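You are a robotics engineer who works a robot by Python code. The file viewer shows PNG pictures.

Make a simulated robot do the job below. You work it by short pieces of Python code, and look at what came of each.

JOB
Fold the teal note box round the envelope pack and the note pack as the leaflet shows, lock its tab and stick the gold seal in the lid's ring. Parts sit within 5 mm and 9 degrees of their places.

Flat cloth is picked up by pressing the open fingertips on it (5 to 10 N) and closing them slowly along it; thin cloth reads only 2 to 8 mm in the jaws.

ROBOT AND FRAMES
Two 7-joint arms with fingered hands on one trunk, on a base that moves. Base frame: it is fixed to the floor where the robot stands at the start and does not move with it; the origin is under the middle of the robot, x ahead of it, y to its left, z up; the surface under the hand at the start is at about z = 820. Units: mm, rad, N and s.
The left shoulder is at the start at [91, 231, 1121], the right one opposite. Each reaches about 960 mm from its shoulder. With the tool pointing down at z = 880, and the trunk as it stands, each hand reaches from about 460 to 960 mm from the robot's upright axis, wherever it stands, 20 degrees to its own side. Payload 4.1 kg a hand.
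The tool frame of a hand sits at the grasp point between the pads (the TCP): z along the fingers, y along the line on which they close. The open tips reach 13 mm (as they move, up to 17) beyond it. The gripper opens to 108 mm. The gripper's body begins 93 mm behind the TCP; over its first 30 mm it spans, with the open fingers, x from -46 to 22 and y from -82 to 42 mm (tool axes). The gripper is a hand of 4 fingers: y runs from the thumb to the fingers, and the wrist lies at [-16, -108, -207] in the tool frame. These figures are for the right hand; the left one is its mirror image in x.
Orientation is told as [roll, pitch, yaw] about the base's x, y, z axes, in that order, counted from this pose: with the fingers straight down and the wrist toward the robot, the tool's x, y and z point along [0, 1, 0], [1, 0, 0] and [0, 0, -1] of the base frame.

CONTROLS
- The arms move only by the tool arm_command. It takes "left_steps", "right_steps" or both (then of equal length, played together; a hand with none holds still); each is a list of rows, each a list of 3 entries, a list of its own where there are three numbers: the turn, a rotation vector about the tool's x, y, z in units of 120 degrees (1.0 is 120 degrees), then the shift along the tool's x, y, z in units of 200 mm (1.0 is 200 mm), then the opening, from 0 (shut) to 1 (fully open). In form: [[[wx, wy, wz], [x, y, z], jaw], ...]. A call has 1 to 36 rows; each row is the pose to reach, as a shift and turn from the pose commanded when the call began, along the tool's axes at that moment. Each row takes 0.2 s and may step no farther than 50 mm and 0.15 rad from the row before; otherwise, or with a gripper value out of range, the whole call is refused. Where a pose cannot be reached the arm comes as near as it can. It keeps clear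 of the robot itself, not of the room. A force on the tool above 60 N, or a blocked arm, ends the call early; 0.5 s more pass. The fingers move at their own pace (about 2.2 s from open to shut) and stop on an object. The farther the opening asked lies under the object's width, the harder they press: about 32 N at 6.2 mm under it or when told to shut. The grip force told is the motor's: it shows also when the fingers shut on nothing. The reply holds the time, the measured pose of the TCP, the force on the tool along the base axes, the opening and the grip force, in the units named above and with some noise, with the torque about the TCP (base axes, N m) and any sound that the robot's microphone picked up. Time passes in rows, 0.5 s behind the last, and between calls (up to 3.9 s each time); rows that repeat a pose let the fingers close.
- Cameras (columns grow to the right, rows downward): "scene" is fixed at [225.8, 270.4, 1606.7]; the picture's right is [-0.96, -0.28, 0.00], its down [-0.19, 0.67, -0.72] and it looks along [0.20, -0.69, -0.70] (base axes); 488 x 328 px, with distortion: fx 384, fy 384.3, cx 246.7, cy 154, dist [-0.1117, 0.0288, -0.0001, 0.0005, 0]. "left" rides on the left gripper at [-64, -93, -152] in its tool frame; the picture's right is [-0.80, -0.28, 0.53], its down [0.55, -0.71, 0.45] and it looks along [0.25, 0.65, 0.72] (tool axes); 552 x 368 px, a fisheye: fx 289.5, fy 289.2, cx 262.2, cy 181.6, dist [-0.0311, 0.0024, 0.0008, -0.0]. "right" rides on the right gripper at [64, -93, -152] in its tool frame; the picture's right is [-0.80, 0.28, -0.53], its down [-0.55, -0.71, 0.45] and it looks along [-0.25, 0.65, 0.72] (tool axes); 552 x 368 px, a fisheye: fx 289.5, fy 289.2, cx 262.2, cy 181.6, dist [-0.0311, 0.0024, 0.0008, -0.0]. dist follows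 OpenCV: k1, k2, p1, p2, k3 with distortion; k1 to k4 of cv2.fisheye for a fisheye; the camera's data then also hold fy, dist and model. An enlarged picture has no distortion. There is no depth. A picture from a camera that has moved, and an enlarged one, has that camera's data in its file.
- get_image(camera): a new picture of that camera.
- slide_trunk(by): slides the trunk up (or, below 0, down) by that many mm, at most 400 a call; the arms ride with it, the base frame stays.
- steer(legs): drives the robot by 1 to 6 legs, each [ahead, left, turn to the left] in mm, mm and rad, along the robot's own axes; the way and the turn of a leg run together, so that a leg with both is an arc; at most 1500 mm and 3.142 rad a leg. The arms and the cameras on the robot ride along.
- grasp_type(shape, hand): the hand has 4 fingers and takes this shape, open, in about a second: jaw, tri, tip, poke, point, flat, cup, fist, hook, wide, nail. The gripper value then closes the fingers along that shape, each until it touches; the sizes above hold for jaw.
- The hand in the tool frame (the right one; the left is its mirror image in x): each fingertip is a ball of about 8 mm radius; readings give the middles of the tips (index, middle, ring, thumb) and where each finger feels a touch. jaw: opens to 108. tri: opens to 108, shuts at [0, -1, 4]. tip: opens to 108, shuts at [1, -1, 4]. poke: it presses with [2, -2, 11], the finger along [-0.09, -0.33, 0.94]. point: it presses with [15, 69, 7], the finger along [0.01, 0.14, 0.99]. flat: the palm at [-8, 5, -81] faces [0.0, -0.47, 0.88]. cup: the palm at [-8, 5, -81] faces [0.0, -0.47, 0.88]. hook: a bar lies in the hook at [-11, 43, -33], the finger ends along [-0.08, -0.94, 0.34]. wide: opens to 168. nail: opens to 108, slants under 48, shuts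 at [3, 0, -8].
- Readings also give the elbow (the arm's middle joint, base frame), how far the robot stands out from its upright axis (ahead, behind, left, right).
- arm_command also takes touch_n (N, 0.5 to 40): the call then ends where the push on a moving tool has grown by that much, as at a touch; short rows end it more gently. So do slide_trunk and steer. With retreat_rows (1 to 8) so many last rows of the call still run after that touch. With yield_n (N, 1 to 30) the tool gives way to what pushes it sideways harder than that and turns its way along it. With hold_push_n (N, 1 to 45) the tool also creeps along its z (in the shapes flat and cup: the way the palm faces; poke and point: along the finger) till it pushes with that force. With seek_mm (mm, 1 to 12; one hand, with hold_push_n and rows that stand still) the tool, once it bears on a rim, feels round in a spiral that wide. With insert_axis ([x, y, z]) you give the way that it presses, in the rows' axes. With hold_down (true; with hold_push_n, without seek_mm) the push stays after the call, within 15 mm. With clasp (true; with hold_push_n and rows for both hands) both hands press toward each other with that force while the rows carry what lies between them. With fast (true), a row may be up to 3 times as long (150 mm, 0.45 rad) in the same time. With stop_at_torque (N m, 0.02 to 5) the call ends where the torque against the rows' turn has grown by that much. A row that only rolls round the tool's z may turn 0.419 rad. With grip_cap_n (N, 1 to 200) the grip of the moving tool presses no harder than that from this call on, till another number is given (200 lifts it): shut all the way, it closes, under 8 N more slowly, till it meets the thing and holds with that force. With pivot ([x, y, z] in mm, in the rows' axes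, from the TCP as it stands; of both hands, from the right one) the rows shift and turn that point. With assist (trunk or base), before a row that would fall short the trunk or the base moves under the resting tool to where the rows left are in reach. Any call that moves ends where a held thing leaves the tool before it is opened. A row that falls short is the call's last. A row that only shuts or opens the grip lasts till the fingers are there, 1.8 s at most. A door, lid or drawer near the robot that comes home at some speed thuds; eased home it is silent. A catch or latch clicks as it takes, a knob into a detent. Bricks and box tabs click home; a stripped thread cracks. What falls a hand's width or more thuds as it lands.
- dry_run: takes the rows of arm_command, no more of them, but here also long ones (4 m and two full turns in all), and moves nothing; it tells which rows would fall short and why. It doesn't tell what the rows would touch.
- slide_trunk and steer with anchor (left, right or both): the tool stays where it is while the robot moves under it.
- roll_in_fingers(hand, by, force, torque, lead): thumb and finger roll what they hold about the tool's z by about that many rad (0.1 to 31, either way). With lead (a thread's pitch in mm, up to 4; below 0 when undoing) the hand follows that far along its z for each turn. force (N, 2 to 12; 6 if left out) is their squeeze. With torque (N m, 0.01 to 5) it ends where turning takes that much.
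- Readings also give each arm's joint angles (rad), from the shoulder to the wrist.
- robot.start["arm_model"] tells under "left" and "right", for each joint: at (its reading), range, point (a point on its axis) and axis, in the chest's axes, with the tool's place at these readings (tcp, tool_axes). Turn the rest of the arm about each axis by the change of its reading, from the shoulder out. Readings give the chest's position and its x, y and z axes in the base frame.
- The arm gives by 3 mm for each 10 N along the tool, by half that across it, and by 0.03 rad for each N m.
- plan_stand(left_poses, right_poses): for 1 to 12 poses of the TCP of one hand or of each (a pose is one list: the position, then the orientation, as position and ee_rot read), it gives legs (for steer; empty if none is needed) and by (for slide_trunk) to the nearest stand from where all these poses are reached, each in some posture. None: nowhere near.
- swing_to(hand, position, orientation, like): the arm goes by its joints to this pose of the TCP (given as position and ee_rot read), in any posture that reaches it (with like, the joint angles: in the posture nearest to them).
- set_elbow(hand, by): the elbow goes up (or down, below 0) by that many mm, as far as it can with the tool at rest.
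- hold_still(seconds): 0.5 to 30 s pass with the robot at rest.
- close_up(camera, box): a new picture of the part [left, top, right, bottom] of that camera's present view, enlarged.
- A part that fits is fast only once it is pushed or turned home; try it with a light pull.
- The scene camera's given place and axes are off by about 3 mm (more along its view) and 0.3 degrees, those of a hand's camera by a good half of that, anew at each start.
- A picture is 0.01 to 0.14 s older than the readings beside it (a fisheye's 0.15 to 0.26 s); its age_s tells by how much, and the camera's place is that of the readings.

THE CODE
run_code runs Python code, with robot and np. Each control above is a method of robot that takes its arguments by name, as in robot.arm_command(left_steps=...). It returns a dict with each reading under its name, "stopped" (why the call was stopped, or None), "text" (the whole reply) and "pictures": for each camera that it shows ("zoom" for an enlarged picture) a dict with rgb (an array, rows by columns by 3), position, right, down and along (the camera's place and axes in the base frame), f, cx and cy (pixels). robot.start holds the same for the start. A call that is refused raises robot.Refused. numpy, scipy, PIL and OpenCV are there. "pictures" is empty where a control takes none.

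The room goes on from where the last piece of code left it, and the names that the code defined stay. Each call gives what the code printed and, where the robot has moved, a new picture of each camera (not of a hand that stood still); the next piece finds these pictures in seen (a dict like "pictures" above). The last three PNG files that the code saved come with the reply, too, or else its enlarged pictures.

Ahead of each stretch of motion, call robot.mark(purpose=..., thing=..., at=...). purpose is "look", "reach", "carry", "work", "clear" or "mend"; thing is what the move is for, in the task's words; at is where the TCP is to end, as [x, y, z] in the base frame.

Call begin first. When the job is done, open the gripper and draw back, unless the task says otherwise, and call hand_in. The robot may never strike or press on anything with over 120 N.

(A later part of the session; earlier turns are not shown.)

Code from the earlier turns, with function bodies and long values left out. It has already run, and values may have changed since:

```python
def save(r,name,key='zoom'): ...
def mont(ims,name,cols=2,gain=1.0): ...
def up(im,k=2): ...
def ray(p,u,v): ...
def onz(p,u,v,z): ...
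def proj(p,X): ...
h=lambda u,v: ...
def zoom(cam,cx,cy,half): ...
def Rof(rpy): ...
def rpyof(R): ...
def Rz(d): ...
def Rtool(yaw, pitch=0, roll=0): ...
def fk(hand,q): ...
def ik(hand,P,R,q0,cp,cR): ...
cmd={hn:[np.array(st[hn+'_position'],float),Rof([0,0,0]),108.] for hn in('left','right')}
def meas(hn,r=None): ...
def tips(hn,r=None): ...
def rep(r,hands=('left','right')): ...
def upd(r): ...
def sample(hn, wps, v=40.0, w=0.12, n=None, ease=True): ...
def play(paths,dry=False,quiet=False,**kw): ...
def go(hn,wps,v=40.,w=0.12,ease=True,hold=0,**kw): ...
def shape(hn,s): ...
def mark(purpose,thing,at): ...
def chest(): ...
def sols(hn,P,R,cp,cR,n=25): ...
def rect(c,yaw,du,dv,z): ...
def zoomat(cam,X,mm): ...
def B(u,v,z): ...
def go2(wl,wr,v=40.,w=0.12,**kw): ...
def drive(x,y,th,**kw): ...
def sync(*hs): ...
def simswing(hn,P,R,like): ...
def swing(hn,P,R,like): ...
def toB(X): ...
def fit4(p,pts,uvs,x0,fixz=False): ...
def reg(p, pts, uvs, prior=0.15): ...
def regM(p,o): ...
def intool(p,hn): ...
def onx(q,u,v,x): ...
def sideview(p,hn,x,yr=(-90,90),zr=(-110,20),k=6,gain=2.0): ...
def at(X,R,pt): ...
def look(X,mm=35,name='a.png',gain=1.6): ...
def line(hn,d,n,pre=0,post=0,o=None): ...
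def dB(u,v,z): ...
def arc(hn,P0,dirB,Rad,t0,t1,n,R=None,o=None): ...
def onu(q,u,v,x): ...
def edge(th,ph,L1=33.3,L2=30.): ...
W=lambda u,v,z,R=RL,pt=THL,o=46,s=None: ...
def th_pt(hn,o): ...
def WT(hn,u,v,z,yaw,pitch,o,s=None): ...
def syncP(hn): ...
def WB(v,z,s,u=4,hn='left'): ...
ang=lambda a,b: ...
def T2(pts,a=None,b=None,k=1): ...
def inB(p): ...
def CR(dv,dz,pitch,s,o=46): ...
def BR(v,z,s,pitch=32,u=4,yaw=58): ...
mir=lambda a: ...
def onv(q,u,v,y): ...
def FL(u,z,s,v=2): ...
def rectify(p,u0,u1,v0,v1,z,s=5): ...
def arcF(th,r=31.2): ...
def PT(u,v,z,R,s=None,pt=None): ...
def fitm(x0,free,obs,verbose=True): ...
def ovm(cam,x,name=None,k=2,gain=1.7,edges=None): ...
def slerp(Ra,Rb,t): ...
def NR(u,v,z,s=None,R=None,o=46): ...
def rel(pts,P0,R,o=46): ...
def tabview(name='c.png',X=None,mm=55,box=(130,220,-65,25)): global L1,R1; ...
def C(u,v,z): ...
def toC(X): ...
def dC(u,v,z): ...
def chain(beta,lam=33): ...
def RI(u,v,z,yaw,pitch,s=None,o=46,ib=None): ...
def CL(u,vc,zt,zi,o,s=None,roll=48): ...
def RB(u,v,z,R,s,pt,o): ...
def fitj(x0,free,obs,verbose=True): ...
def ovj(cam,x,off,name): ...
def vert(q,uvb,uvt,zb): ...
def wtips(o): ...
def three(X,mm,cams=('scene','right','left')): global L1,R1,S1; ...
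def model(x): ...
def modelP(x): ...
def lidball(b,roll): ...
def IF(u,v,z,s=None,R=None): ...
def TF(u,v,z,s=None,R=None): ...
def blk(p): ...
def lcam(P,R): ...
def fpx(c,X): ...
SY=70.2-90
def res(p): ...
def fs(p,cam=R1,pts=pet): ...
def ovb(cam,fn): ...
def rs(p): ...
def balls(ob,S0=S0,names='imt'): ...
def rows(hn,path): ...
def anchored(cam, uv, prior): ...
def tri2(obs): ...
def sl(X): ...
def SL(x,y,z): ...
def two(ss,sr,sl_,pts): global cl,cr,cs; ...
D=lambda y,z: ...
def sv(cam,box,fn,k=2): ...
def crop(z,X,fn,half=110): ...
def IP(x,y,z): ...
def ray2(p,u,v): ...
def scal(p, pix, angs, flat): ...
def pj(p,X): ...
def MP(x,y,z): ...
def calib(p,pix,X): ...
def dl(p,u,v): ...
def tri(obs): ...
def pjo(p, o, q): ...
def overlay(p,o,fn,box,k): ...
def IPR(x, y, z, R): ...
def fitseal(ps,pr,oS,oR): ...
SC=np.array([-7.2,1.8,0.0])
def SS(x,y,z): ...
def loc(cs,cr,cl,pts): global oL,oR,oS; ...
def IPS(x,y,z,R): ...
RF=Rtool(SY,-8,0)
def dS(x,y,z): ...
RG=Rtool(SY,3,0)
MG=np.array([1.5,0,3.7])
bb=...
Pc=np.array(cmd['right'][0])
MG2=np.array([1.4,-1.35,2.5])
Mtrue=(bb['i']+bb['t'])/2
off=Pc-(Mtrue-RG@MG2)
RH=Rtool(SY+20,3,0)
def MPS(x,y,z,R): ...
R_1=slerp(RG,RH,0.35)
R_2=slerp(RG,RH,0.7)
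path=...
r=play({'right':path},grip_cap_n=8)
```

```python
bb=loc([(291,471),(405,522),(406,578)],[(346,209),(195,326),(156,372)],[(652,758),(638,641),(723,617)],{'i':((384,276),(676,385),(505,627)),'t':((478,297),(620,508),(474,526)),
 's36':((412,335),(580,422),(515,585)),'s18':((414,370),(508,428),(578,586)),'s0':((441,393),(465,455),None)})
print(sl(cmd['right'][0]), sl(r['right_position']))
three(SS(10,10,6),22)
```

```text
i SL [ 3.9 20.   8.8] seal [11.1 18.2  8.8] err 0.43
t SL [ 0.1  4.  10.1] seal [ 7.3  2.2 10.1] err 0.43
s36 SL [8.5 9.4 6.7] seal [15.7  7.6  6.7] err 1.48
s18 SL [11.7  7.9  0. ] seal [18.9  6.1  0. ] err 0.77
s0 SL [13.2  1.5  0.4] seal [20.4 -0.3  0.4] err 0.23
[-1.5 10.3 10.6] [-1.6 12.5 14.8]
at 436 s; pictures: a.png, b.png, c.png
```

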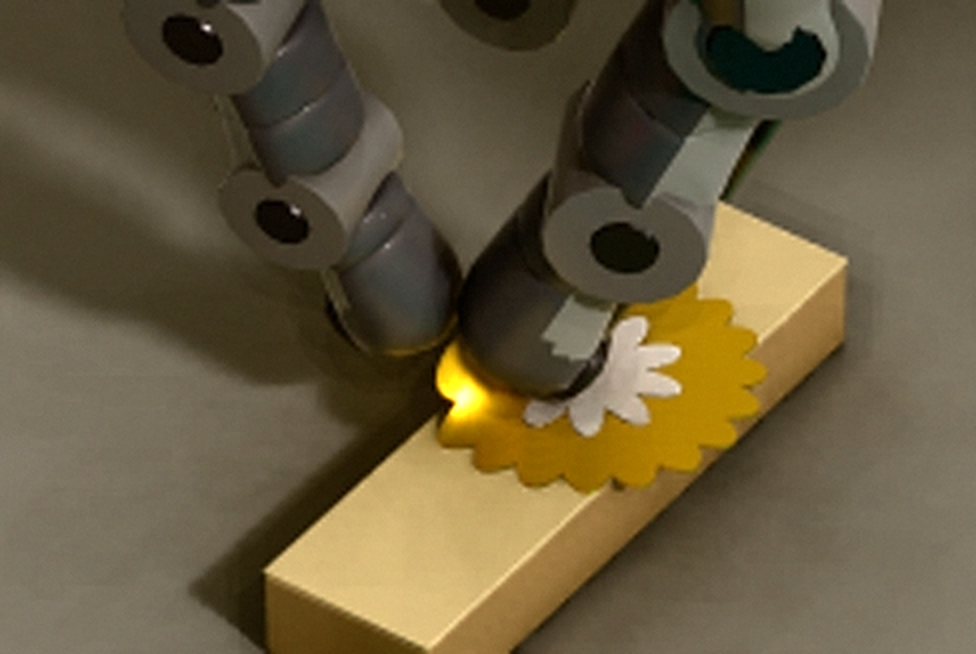

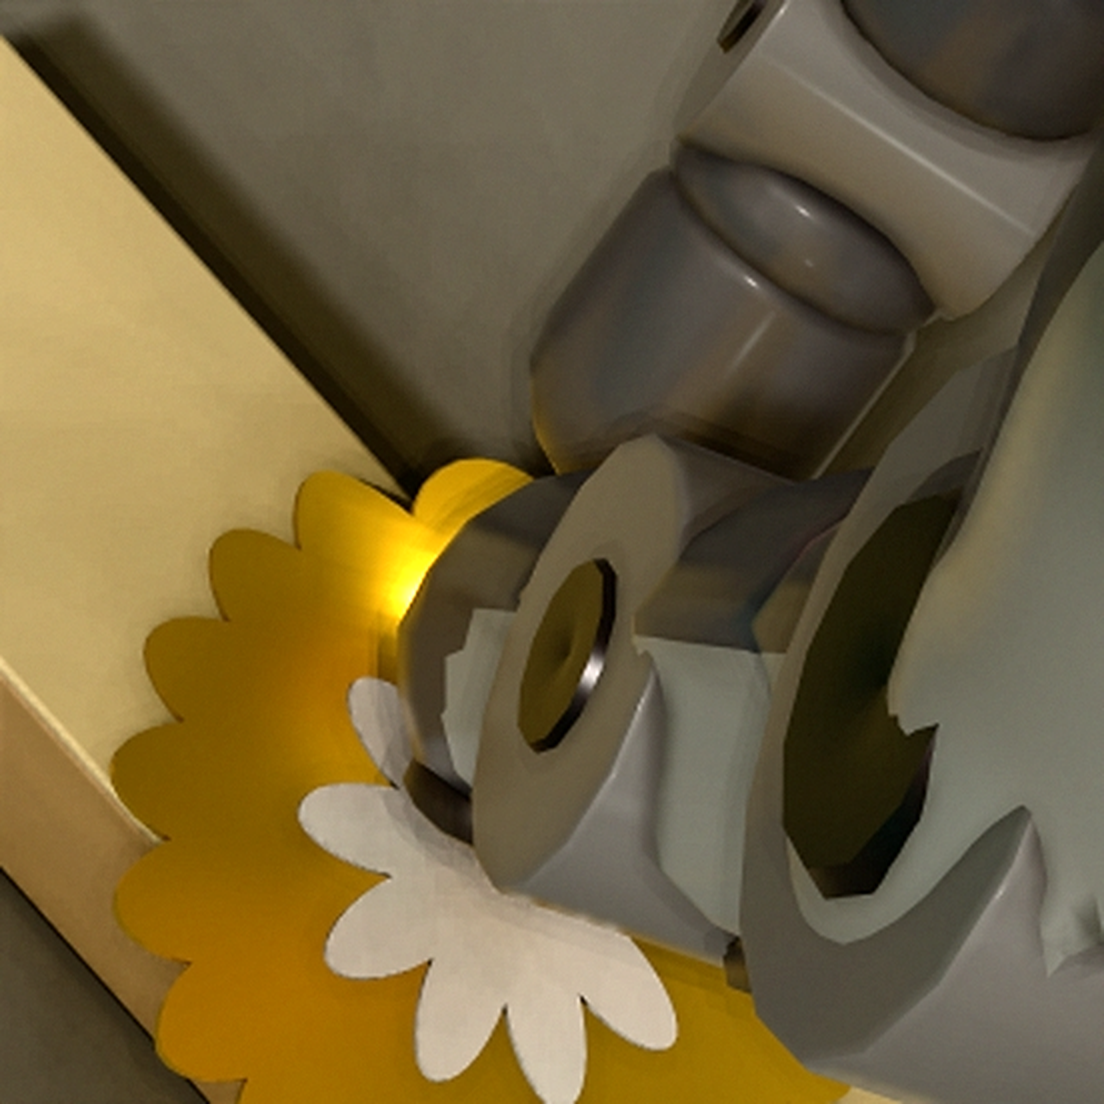

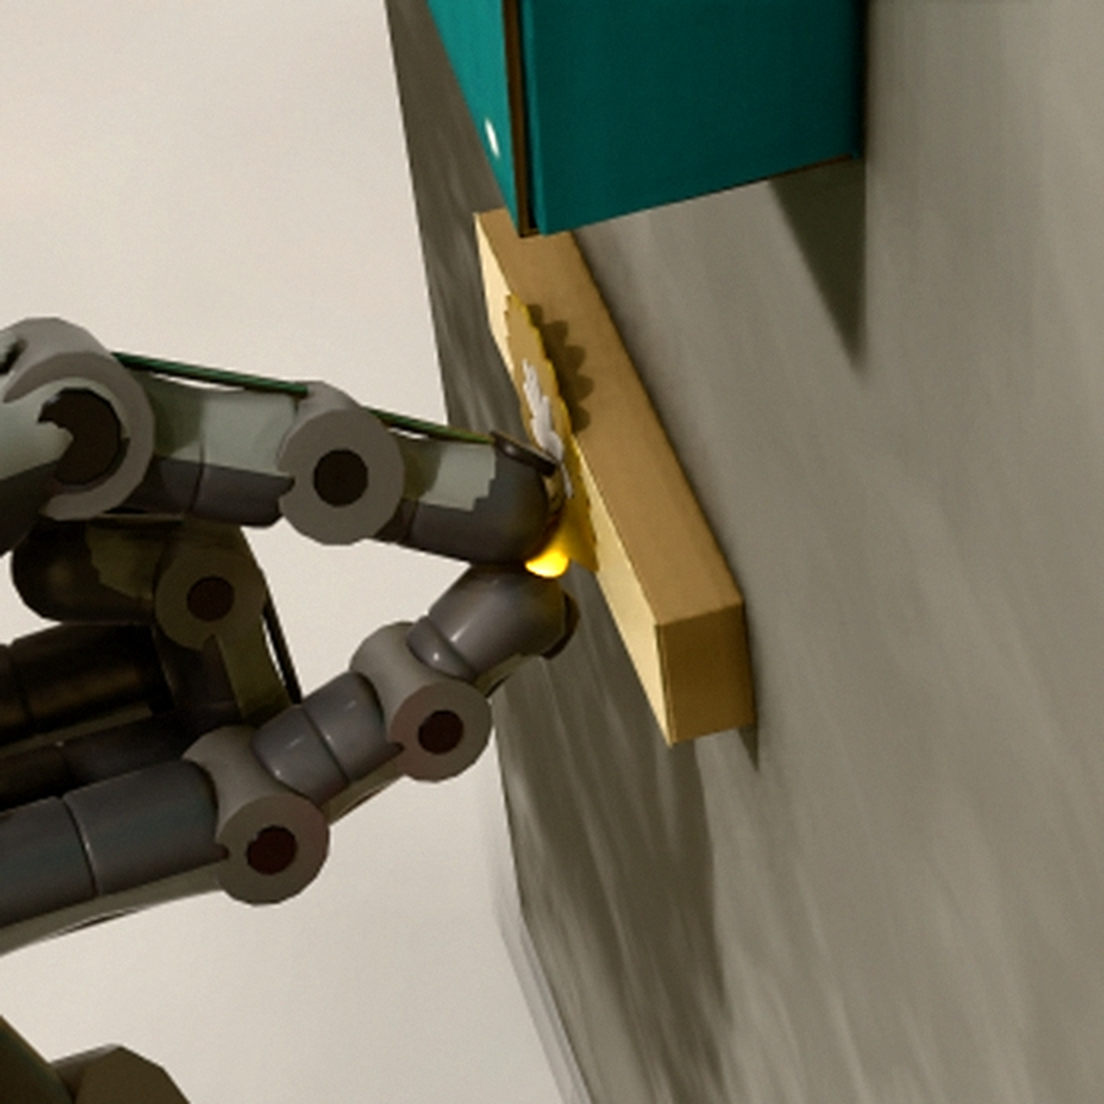

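```python
Pc=np.array(cmd['right'][0])
path=[(Pc+dS(-0.3,-2,0.8),RH,10),(Pc+dS(-0.6,-4,0.8),RH,10),(Pc+dS(-0.6,-4,0.8),RH,10)]
mark('mend','gold seal',path[-1][0])
r=play({'right':path},grip_cap_n=8)
three(SS(10,4,4),50)
```

```text
t 437.1 stopped None
right [477.8, -595.8, 847.3] rot [-0.3 -2.9  0.2] F [2.6, -1.8, 2.3] T [-0.05, -0.06, -0.03] open 8.5 grip 0.0
   tips [[0.7, 13.1, 3.6], [-9.2, -4.2, -56.7], [-27.2, -8.1, -65.0], [1.0, -8.2, 1.9]] cmd-meas [-0.2  0.7 -3.9]
  > right_touch: [[-0.2, 7.0, 4.4], -, -, -]
  > right joints allow a turn about the tool's z of: [2.094, -1.571]
at 437 s; pictures: scene, right, a.png, b.png, c.png
```

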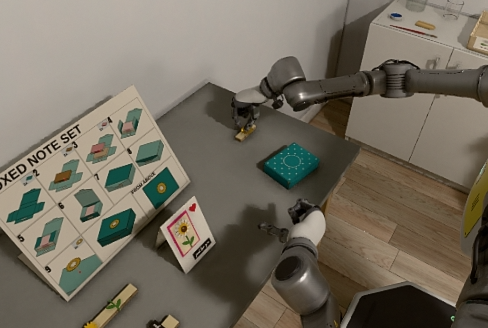

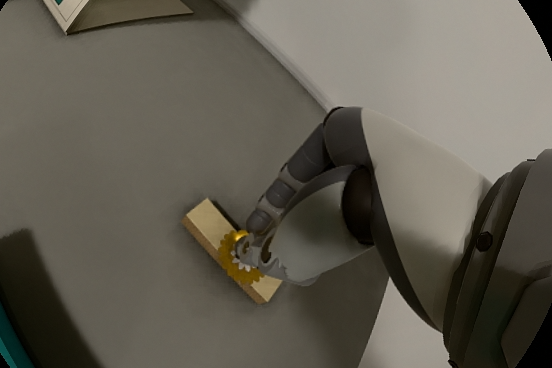

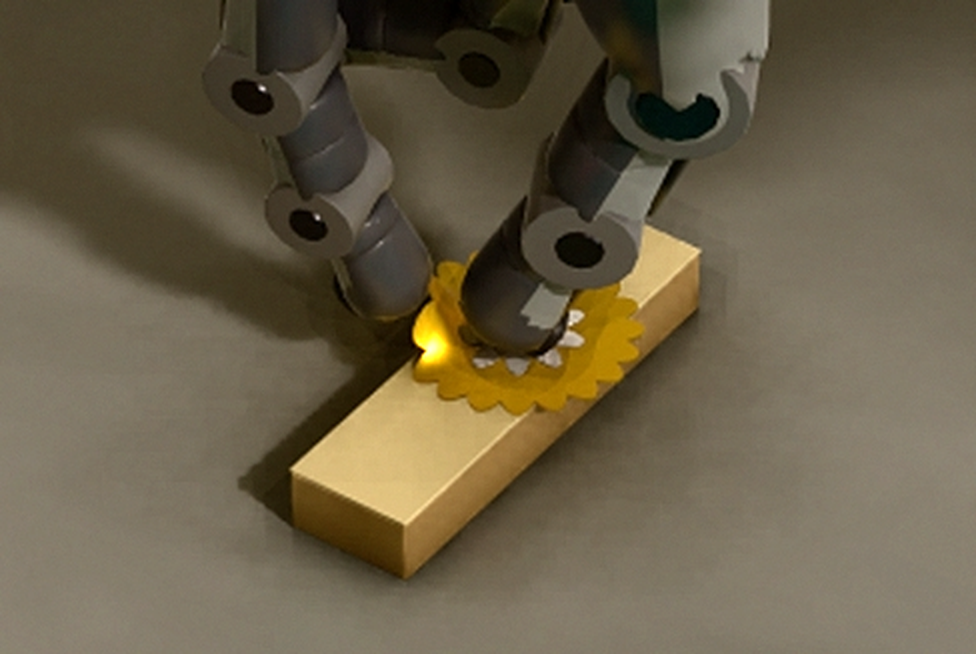

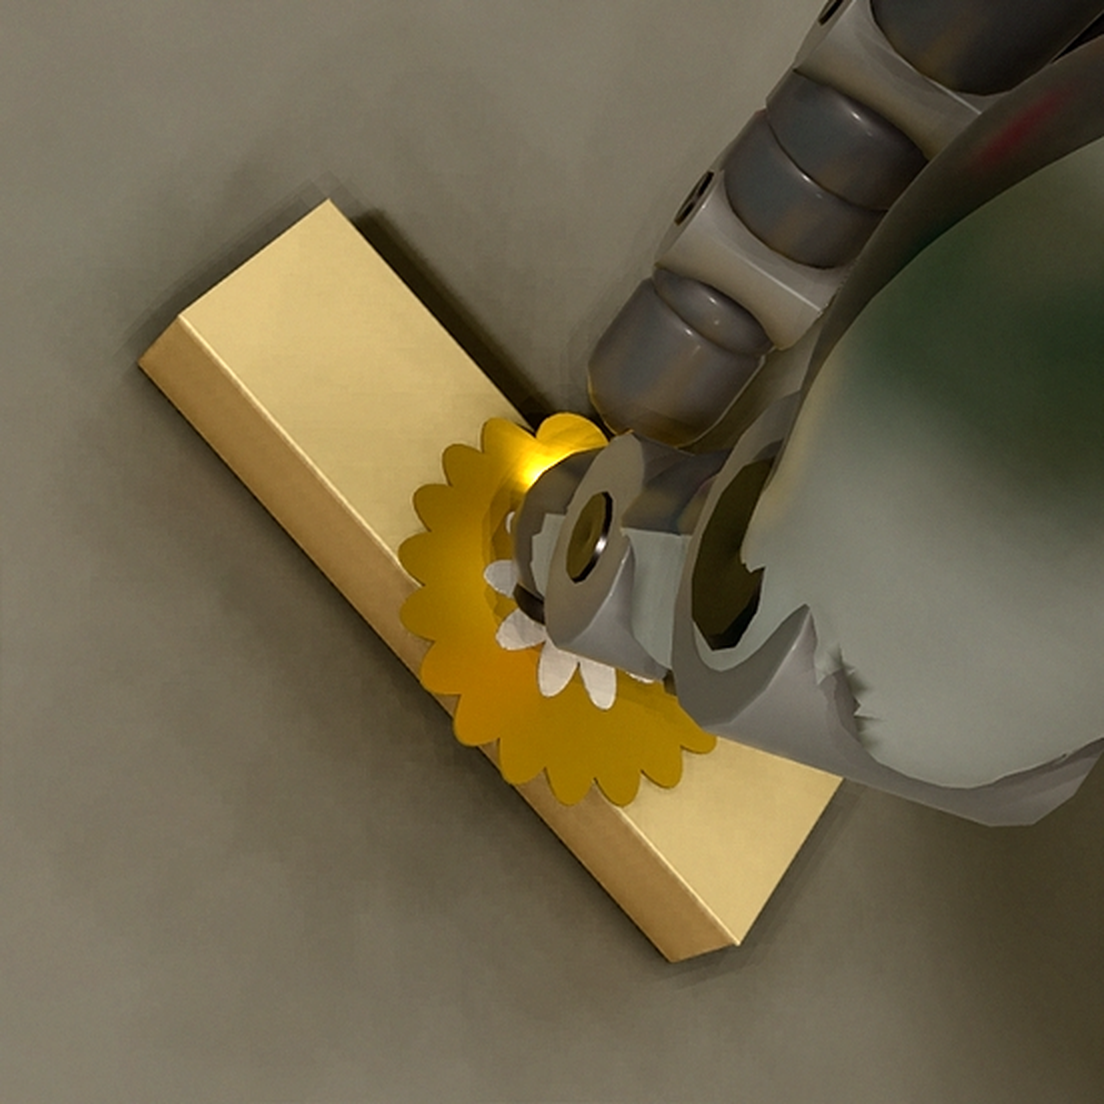

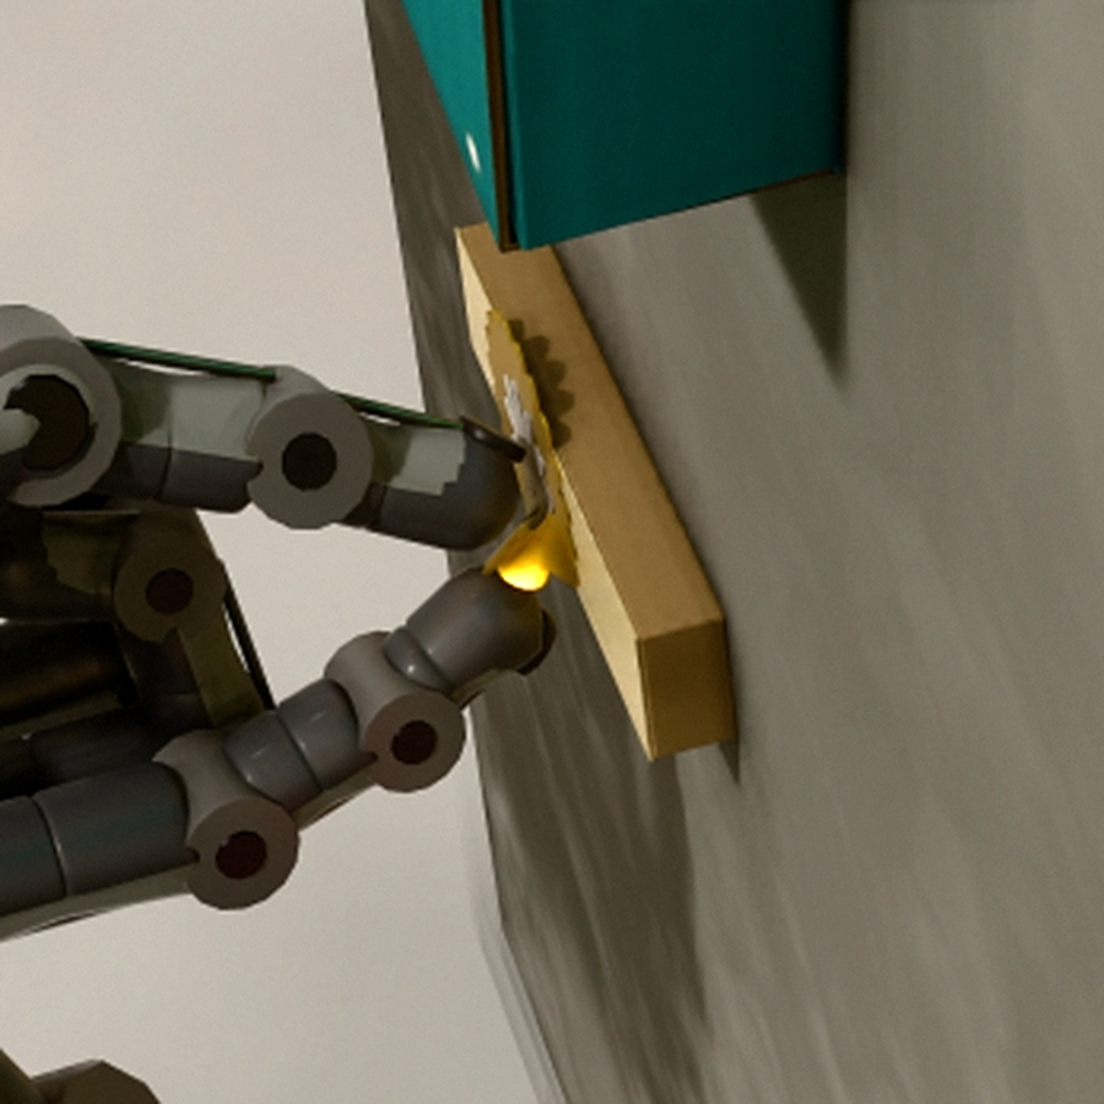

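```python
Pc=np.array(cmd['right'][0]); RI=Rtool(SY+20,-3,0)
Ic=Pc+RH@np.array([0.7,13.1,3.6])
def IPI(d,R): return Ic+d-R@np.array([0.7,13.1,3.6])
Rm=slerp(RH,RI,0.5)
path=[(IPI(dS(0,-2,1.0),Rm),Rm,10),(IPI(dS(0,-4,0.5),RI),RI,10),(IPI(dS(0.3,-4,-1.2),RI),RI,10)]
mark('mend','gold seal',path[-1][0])
r=play({'right':path},grip_cap_n=8)
three(SS(10,4,4),50)
```

```text
t 438.0 stopped None
right [474.0, -596.2, 845.2] rot [-0.5  2.8  0.3] F [1.8, -2.6, 3.0] T [-0.03, 0.01, 0.0] open 10.0 grip 0.0
   tips [[0.9, 9.5, 3.1], [-9.2, -4.2, -56.7], [-27.2, -8.1, -65.0], [1.0, -8.2, 1.9]] cmd-meas [ 0.3  2.7 -1.6]
  > right_touch: [[-0.9, 3.6, 4.5], -, -, -]
  > right joints allow a turn about the tool's z of: [1.92, -1.396]
at 438 s; pictures: scene, right, a.png, b.png, c.png
```

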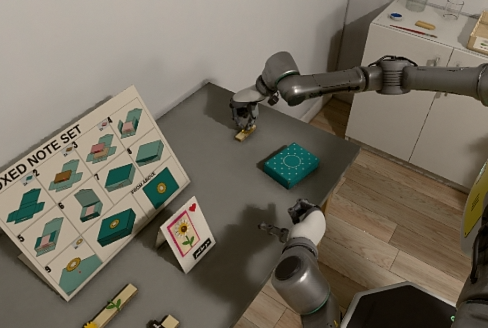

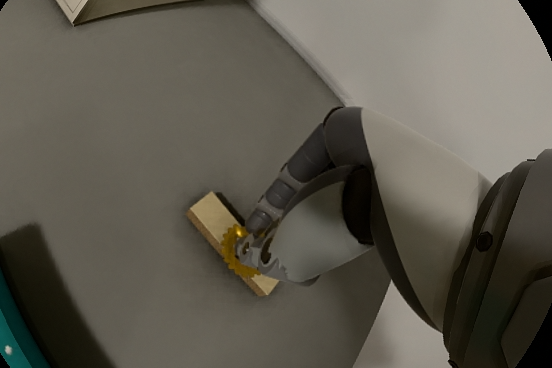

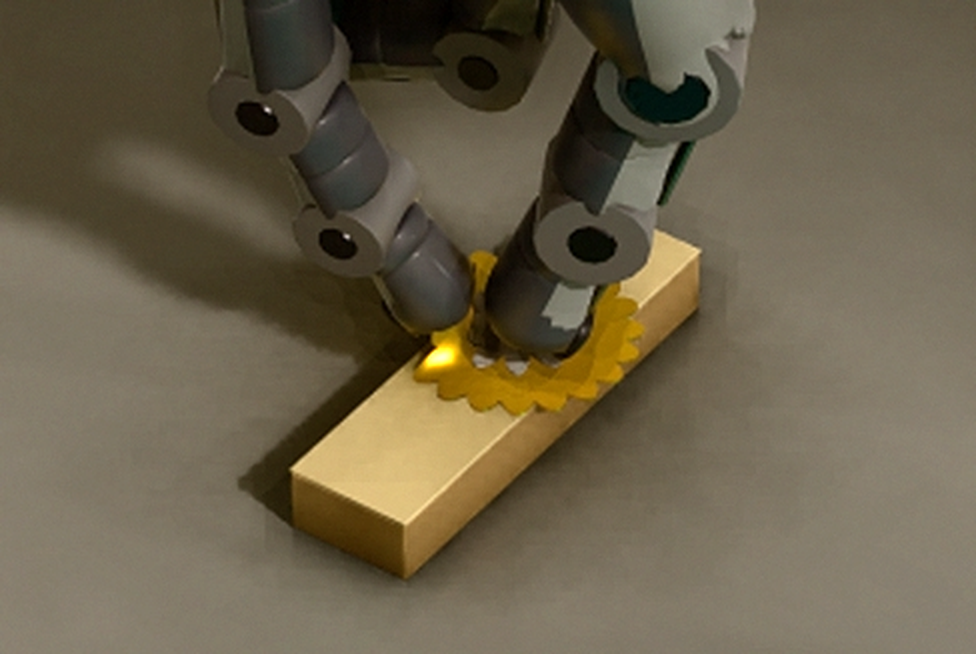

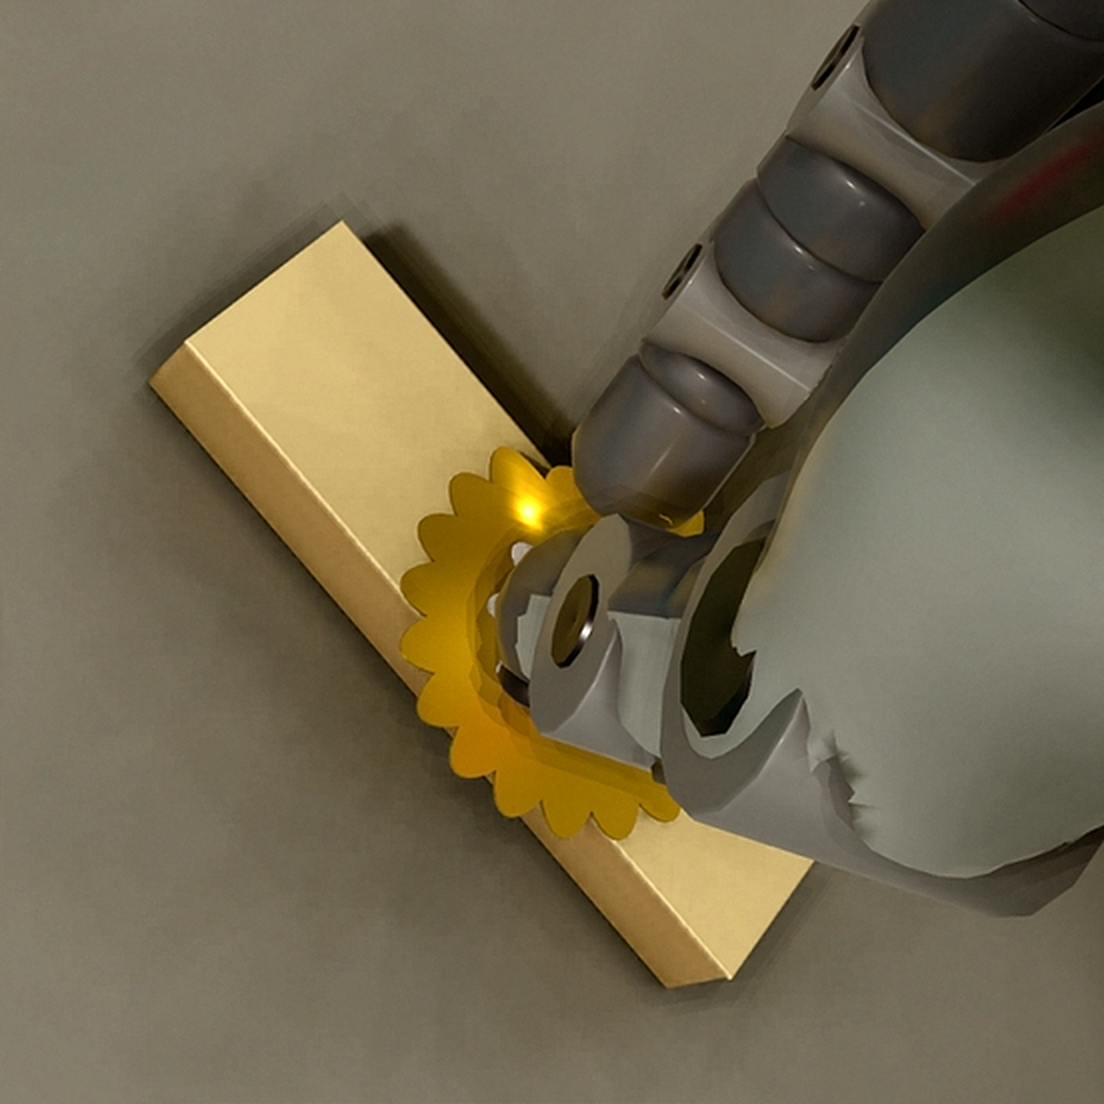

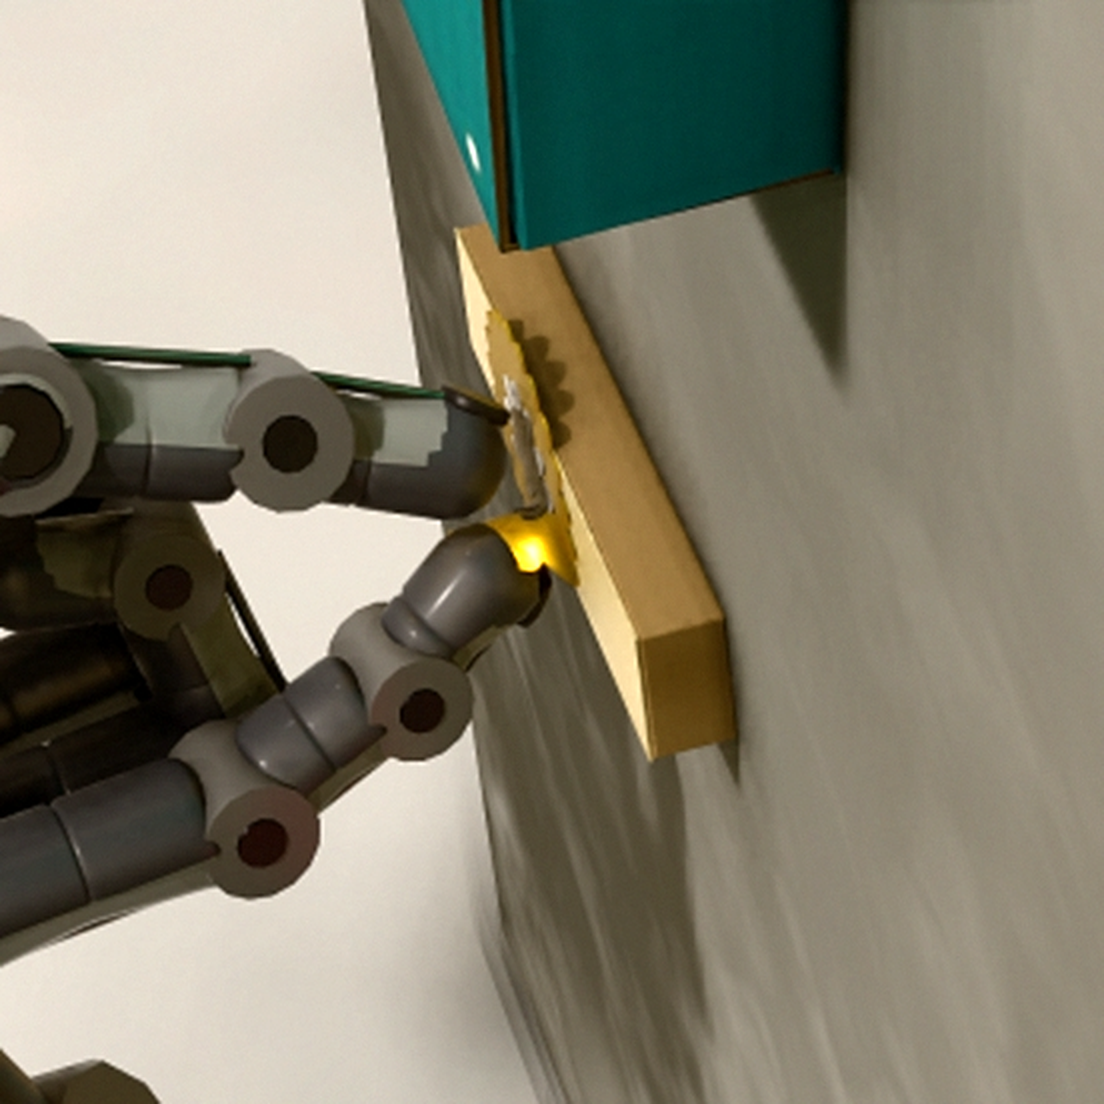

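```python
print(cmd['right'])
three(SS(5,3,5),45)
```

```text
[array([ 474.3, -593.5,  843.6]), array([[-0. ,  1. , -0.1],
       [ 1. ,  0. , -0. ],
       [ 0. , -0.1, -1. ]]), 10]
at 438 s; pictures: a.png, b.png, c.png
```

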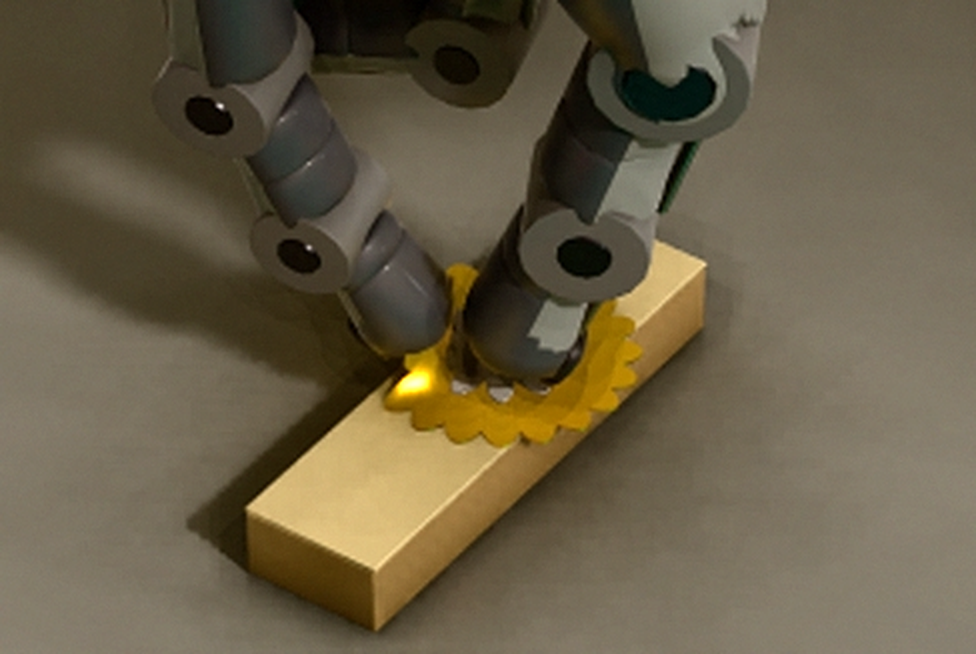

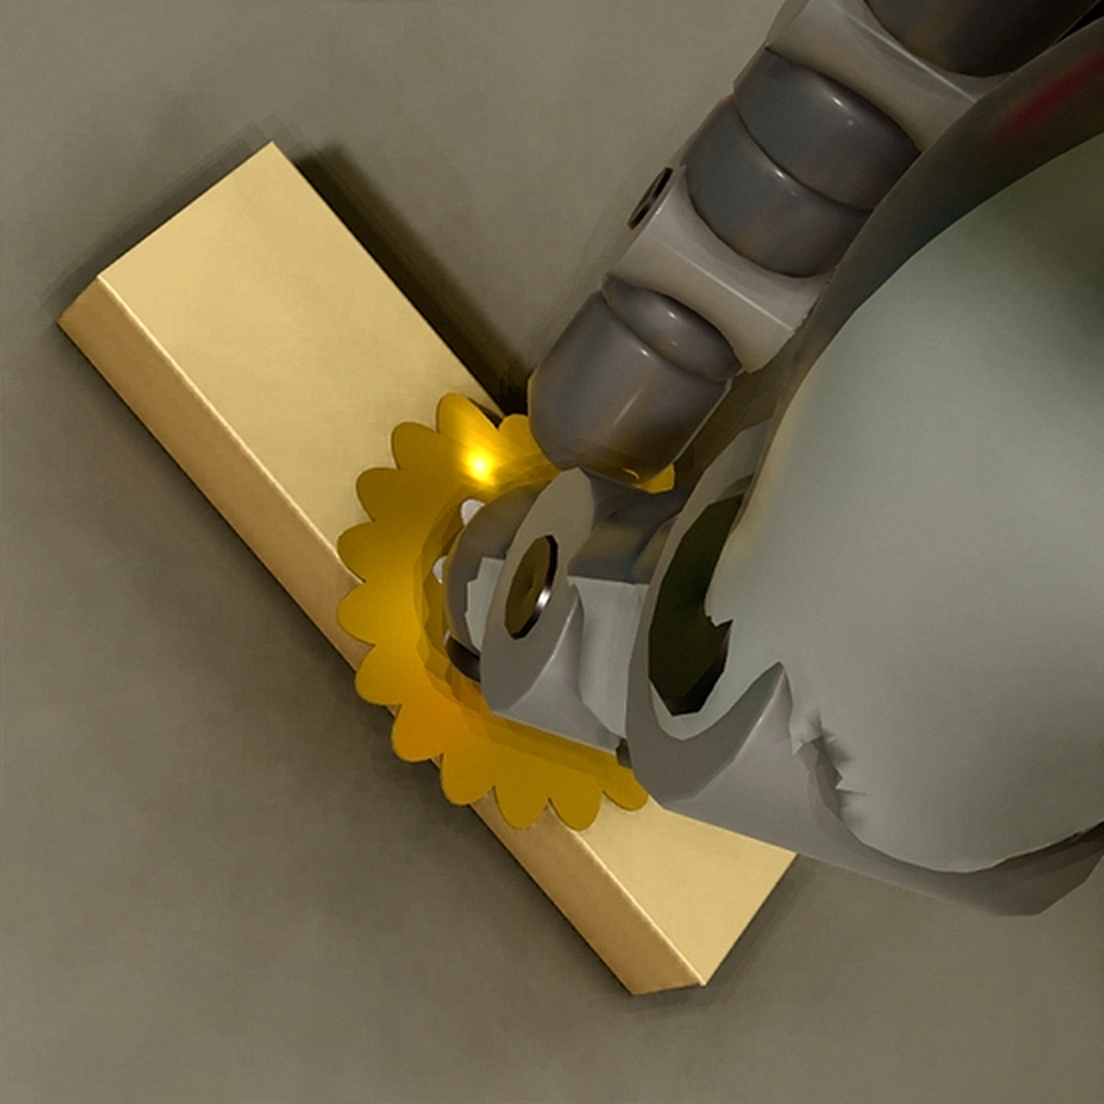

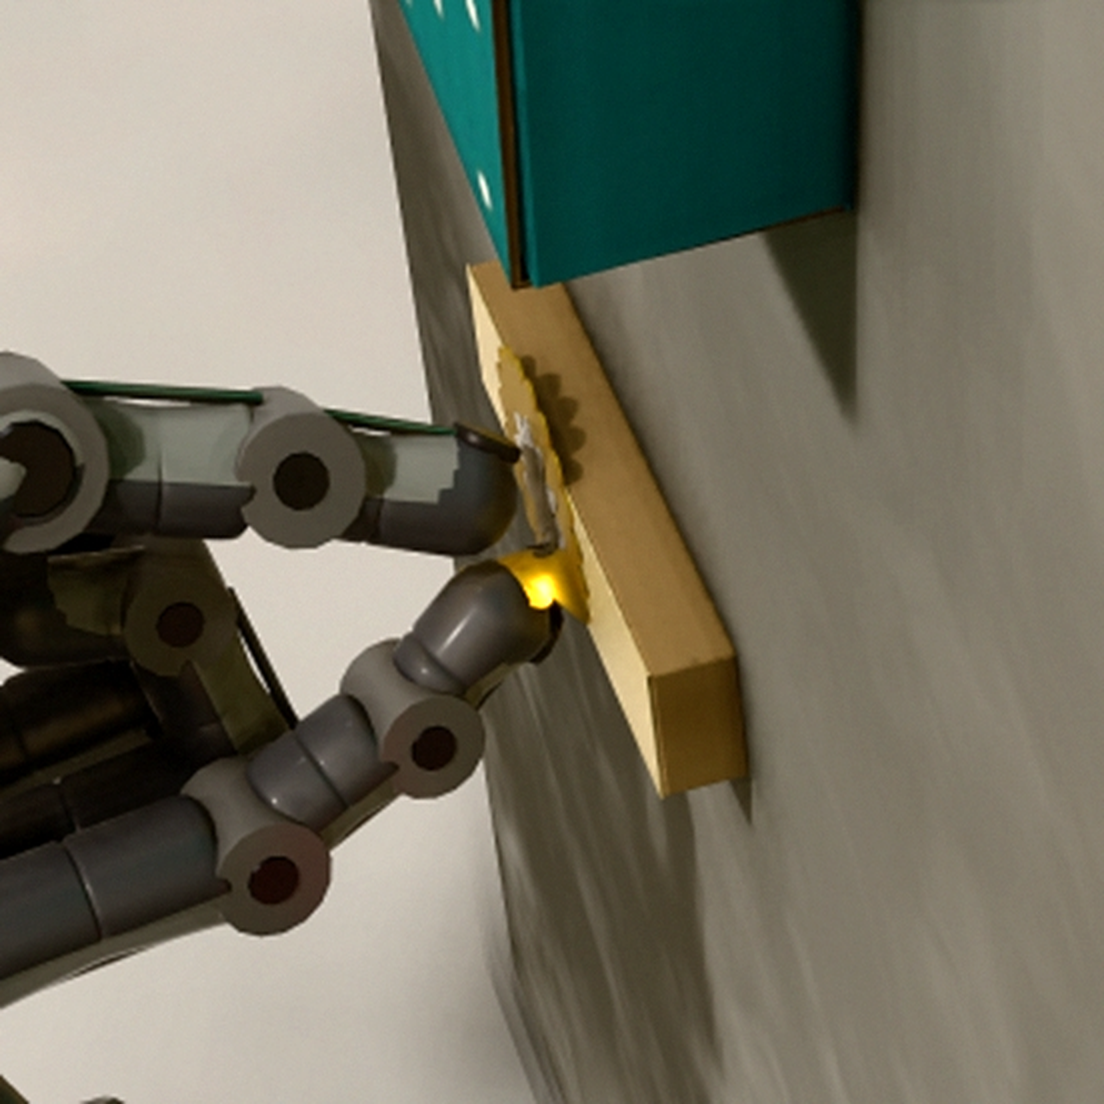

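```python
o=loc([(247,510),(374,570),(376,631)],[(273,141),(98,277),(58,323)],[(664,797),(649,677),(735,655)],
 {'index':((403,308),(603,412),(495,612)),'thumb':((520,320),(520,600),(465,495)),'tooth_a':((387,402),(450,392),(590,622))})
r=robot.hold_still(seconds=0.5); print(r['text'])
print(sl(meas('right')[0])-SC)
```

```text
index SL [ 3.  11.2 10.3] seal [10.2  9.4 10.3] err 0.45
thumb SL [-2.7 -5.7 11.2] seal [ 4.5 -7.5 11.2] err 1.06
tooth_a SL [12.   7.5  0. ] seal [19.2  5.7  0. ] err 0.54
time_s: 438.5
left_position: [281.0, -249.6, 915.1]
left_ee_rot: [1.102, -0.081, -2.277]
left_ft_force: [0.8, 0.4, -0.3]
left_mean force: [0.06, -0.33, -0.29]
left_torque: [-0.02, -0.01, 0.01]
left_opening: 103.8
left_grip_force: 0.2
left_shape: tip
left_fingertips: [[-0.7, 57.7, 3.4], [10.6, -3.2, -51.3], [26.9, -8.1, -59.9], [6.9, -58.9, 3.3]]
left_joint angles: [0.243, 1.45, -0.918, 2.402, 0.035, 0.058, -0.3]
left_elbow: [93.8, 259.9, 1096.9]
right_position: [475.1, -594.0, 844.9]
right_ee_rot: [-0.008, 0.048, 0.007]
right_ft_force: [0.2, -1.6, 0.5]
right_mean force: [0.89, -1.94, 1.4]
right_torque: [-0.04, -0.03, 0.0]
right_opening: 10.1
right_grip_force: 0.0
right_shape: tip
right_fingertips: [[0.9, 9.5, 3.1], [-9.2, -4.2, -56.7], [-27.2, -8.1, -65.0], [1.0, -8.2, 1.9]]
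right_touch: [[-1.3, 4.0, 4.2], -, -, -]
right_joint angles: [0.984, 0.557, -0.925, 1.539, 0.71, -1.246, 0.74]
right_elbow: [66.7, -757.1, 1007.2]
trunk travel left (down, up): [-666.0, 274.0]
robot x, y, heading: [-218.3, -285.7, -0.297]
stands out: [808.0, 289.0, 685.0, 442.0]
chest position: [-215.1, -286.4, 1157.7]
chest axes: [[0.9547, -0.2976, -0.0036], [0.2976, 0.9547, -0.001], [0.0037, -0.0001, 1.0]]
[ 2.8  1.5 13.2]
at 439 s; pictures: scene
```

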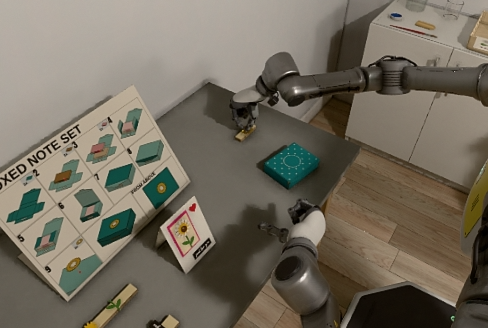

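```python
three(SS(5,3,5),45)
```

```text
at 439 s; pictures: a.png, b.png, c.png
```

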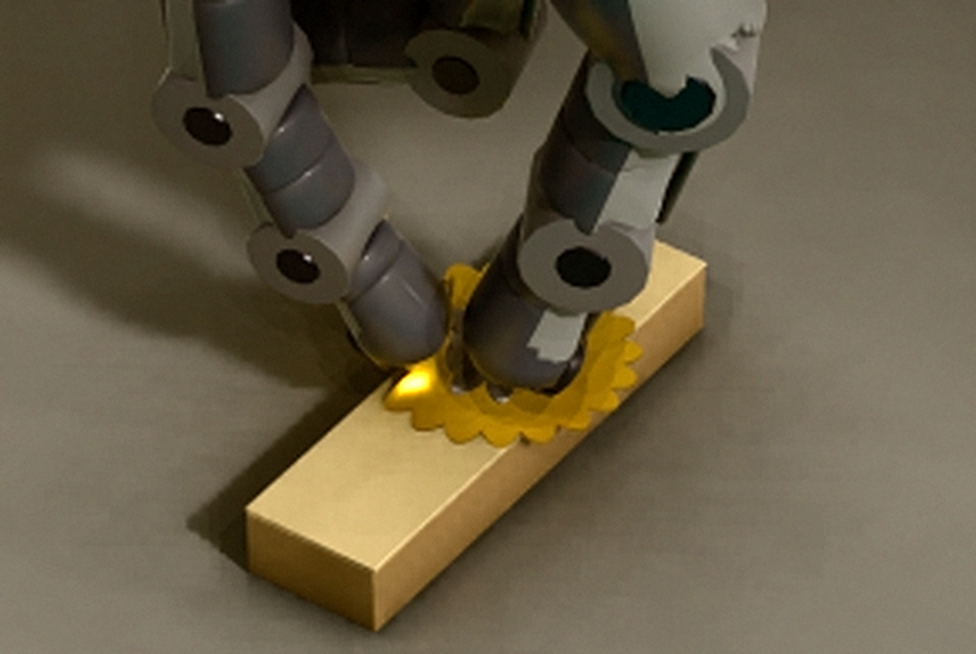

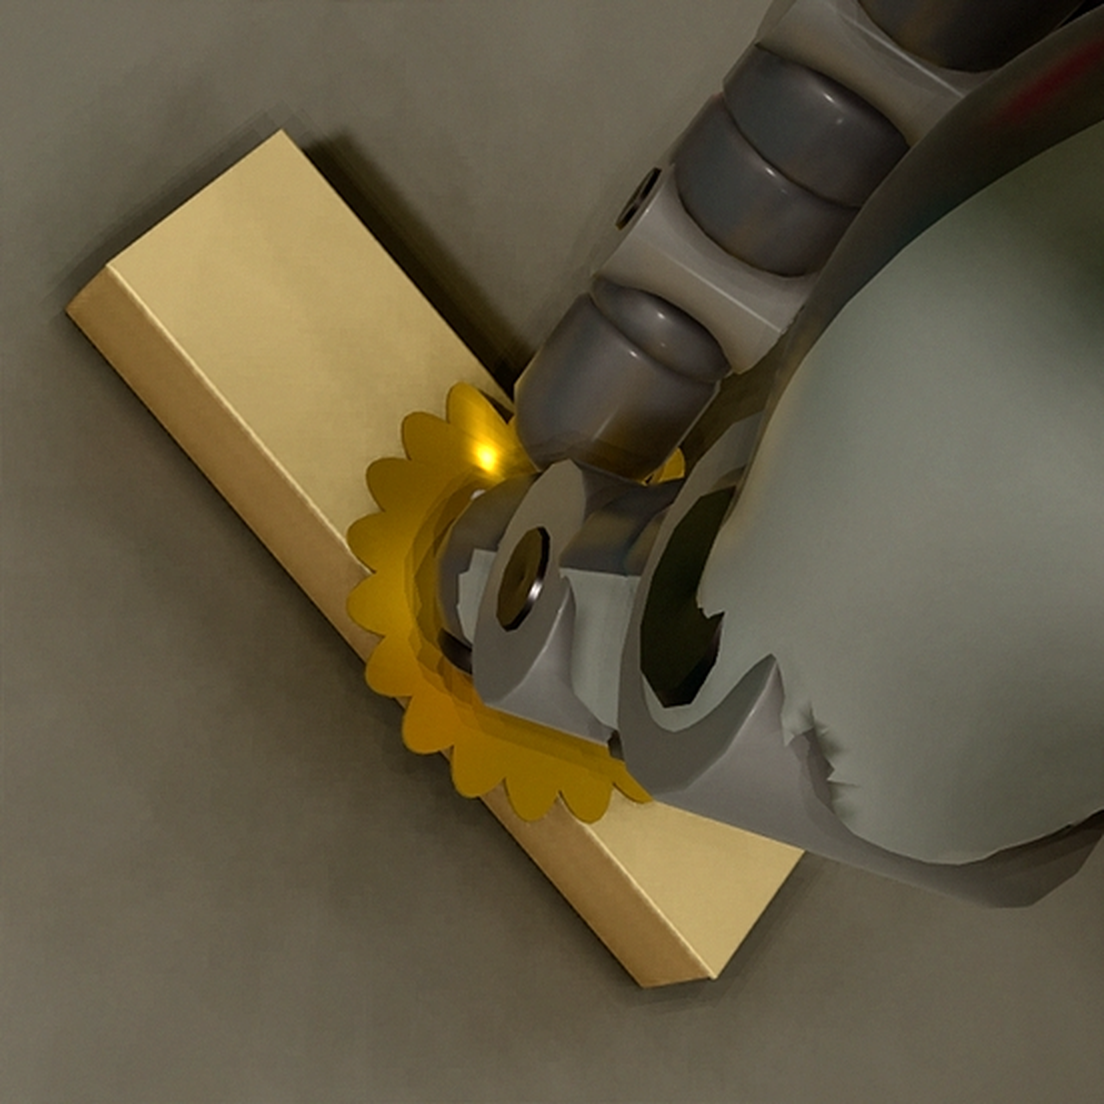

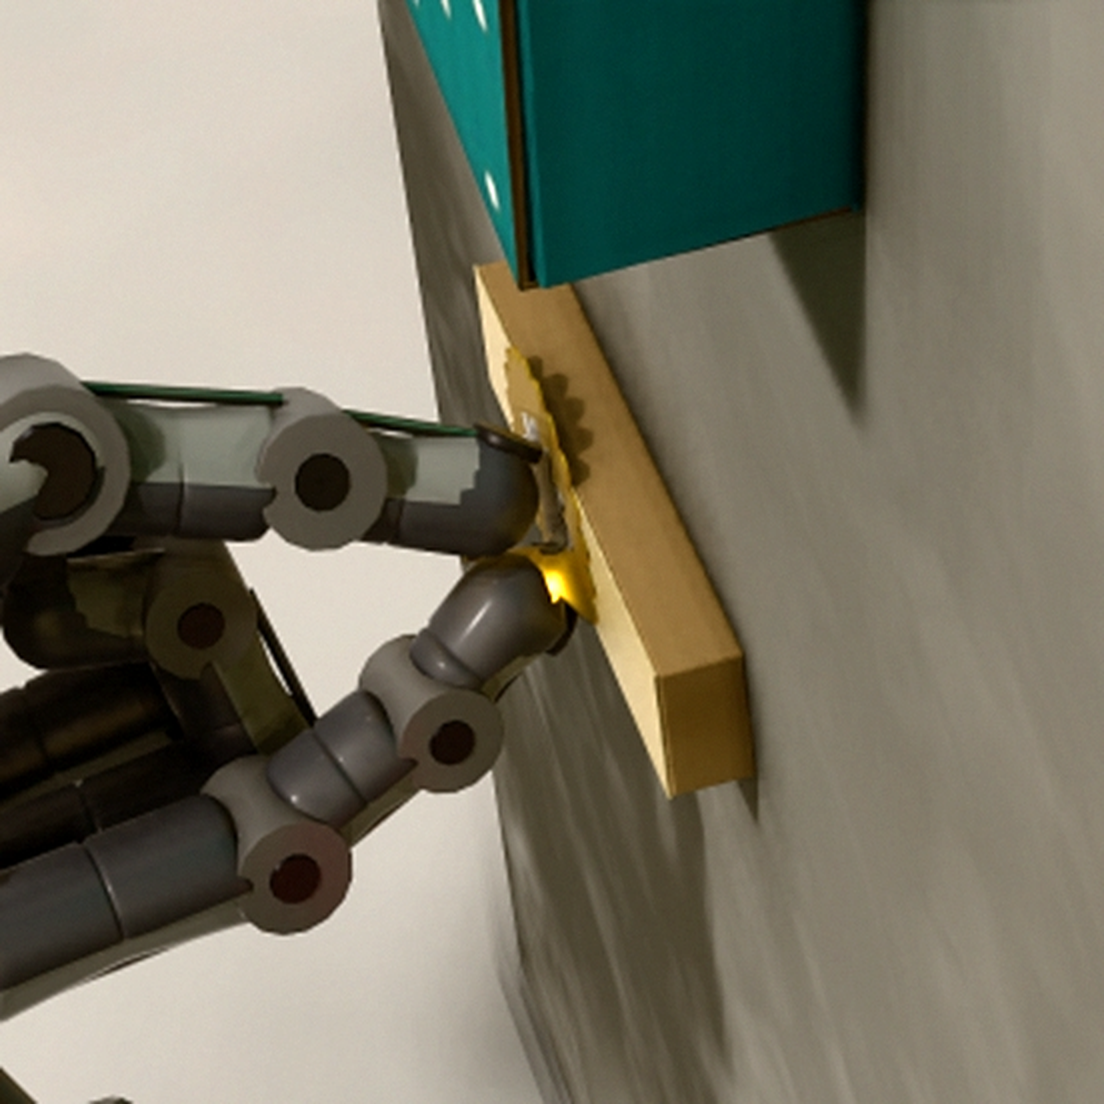

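```python
o=loc([(247,510),(374,570),(376,631)],[(282,129),(108,264),(66,311)],[(671,797),(656,678),(742,656)],
 {'index':((402,320),(592,412),(510,607)),'thumb':((519,330),(512,592),(485,497))})
```

```text
index SL [ 3.5 10.2  9. ] seal [10.7  8.4  9. ] err 0.7
thumb SL [-2.1 -6.   9.7] seal [ 5.1 -7.8  9.7] err 1.41
at 439 s; pictures: none, as the robot has not moved
```

```python
P=cmd['right'][0]+dS(1.0,5.0,-0.3)
mark('reach','gold seal',P)
r=go('right',[(P,RI,10)],v=2.5,hold=3)
three(SS(5,3,5),45)
```

```text
t 439.9 stopped None
right [480.4, -595.9, 844.0] rot [-0.5  2.8  0.4] F [-0.3, -1.1, -0.1] T [-0.04, -0.01, 0.02] open 6.7 grip 0.0
   tips [[1.1, 9.6, 3.8], [-9.2, -4.2, -56.7], [-27.2, -8.1, -65.0], [1.0, -8.2, 1.9]] cmd-meas [-1.   1.7 -0.7]
  > left_mean force: [0.11, 0.0, 0.08]
  > right_mean force: [-0.09, 0.55, 0.28]
  > right joints allow a turn about the tool's z of: [1.745, -1.396]
at 440 s; pictures: scene, right, a.png, b.png, c.png
```

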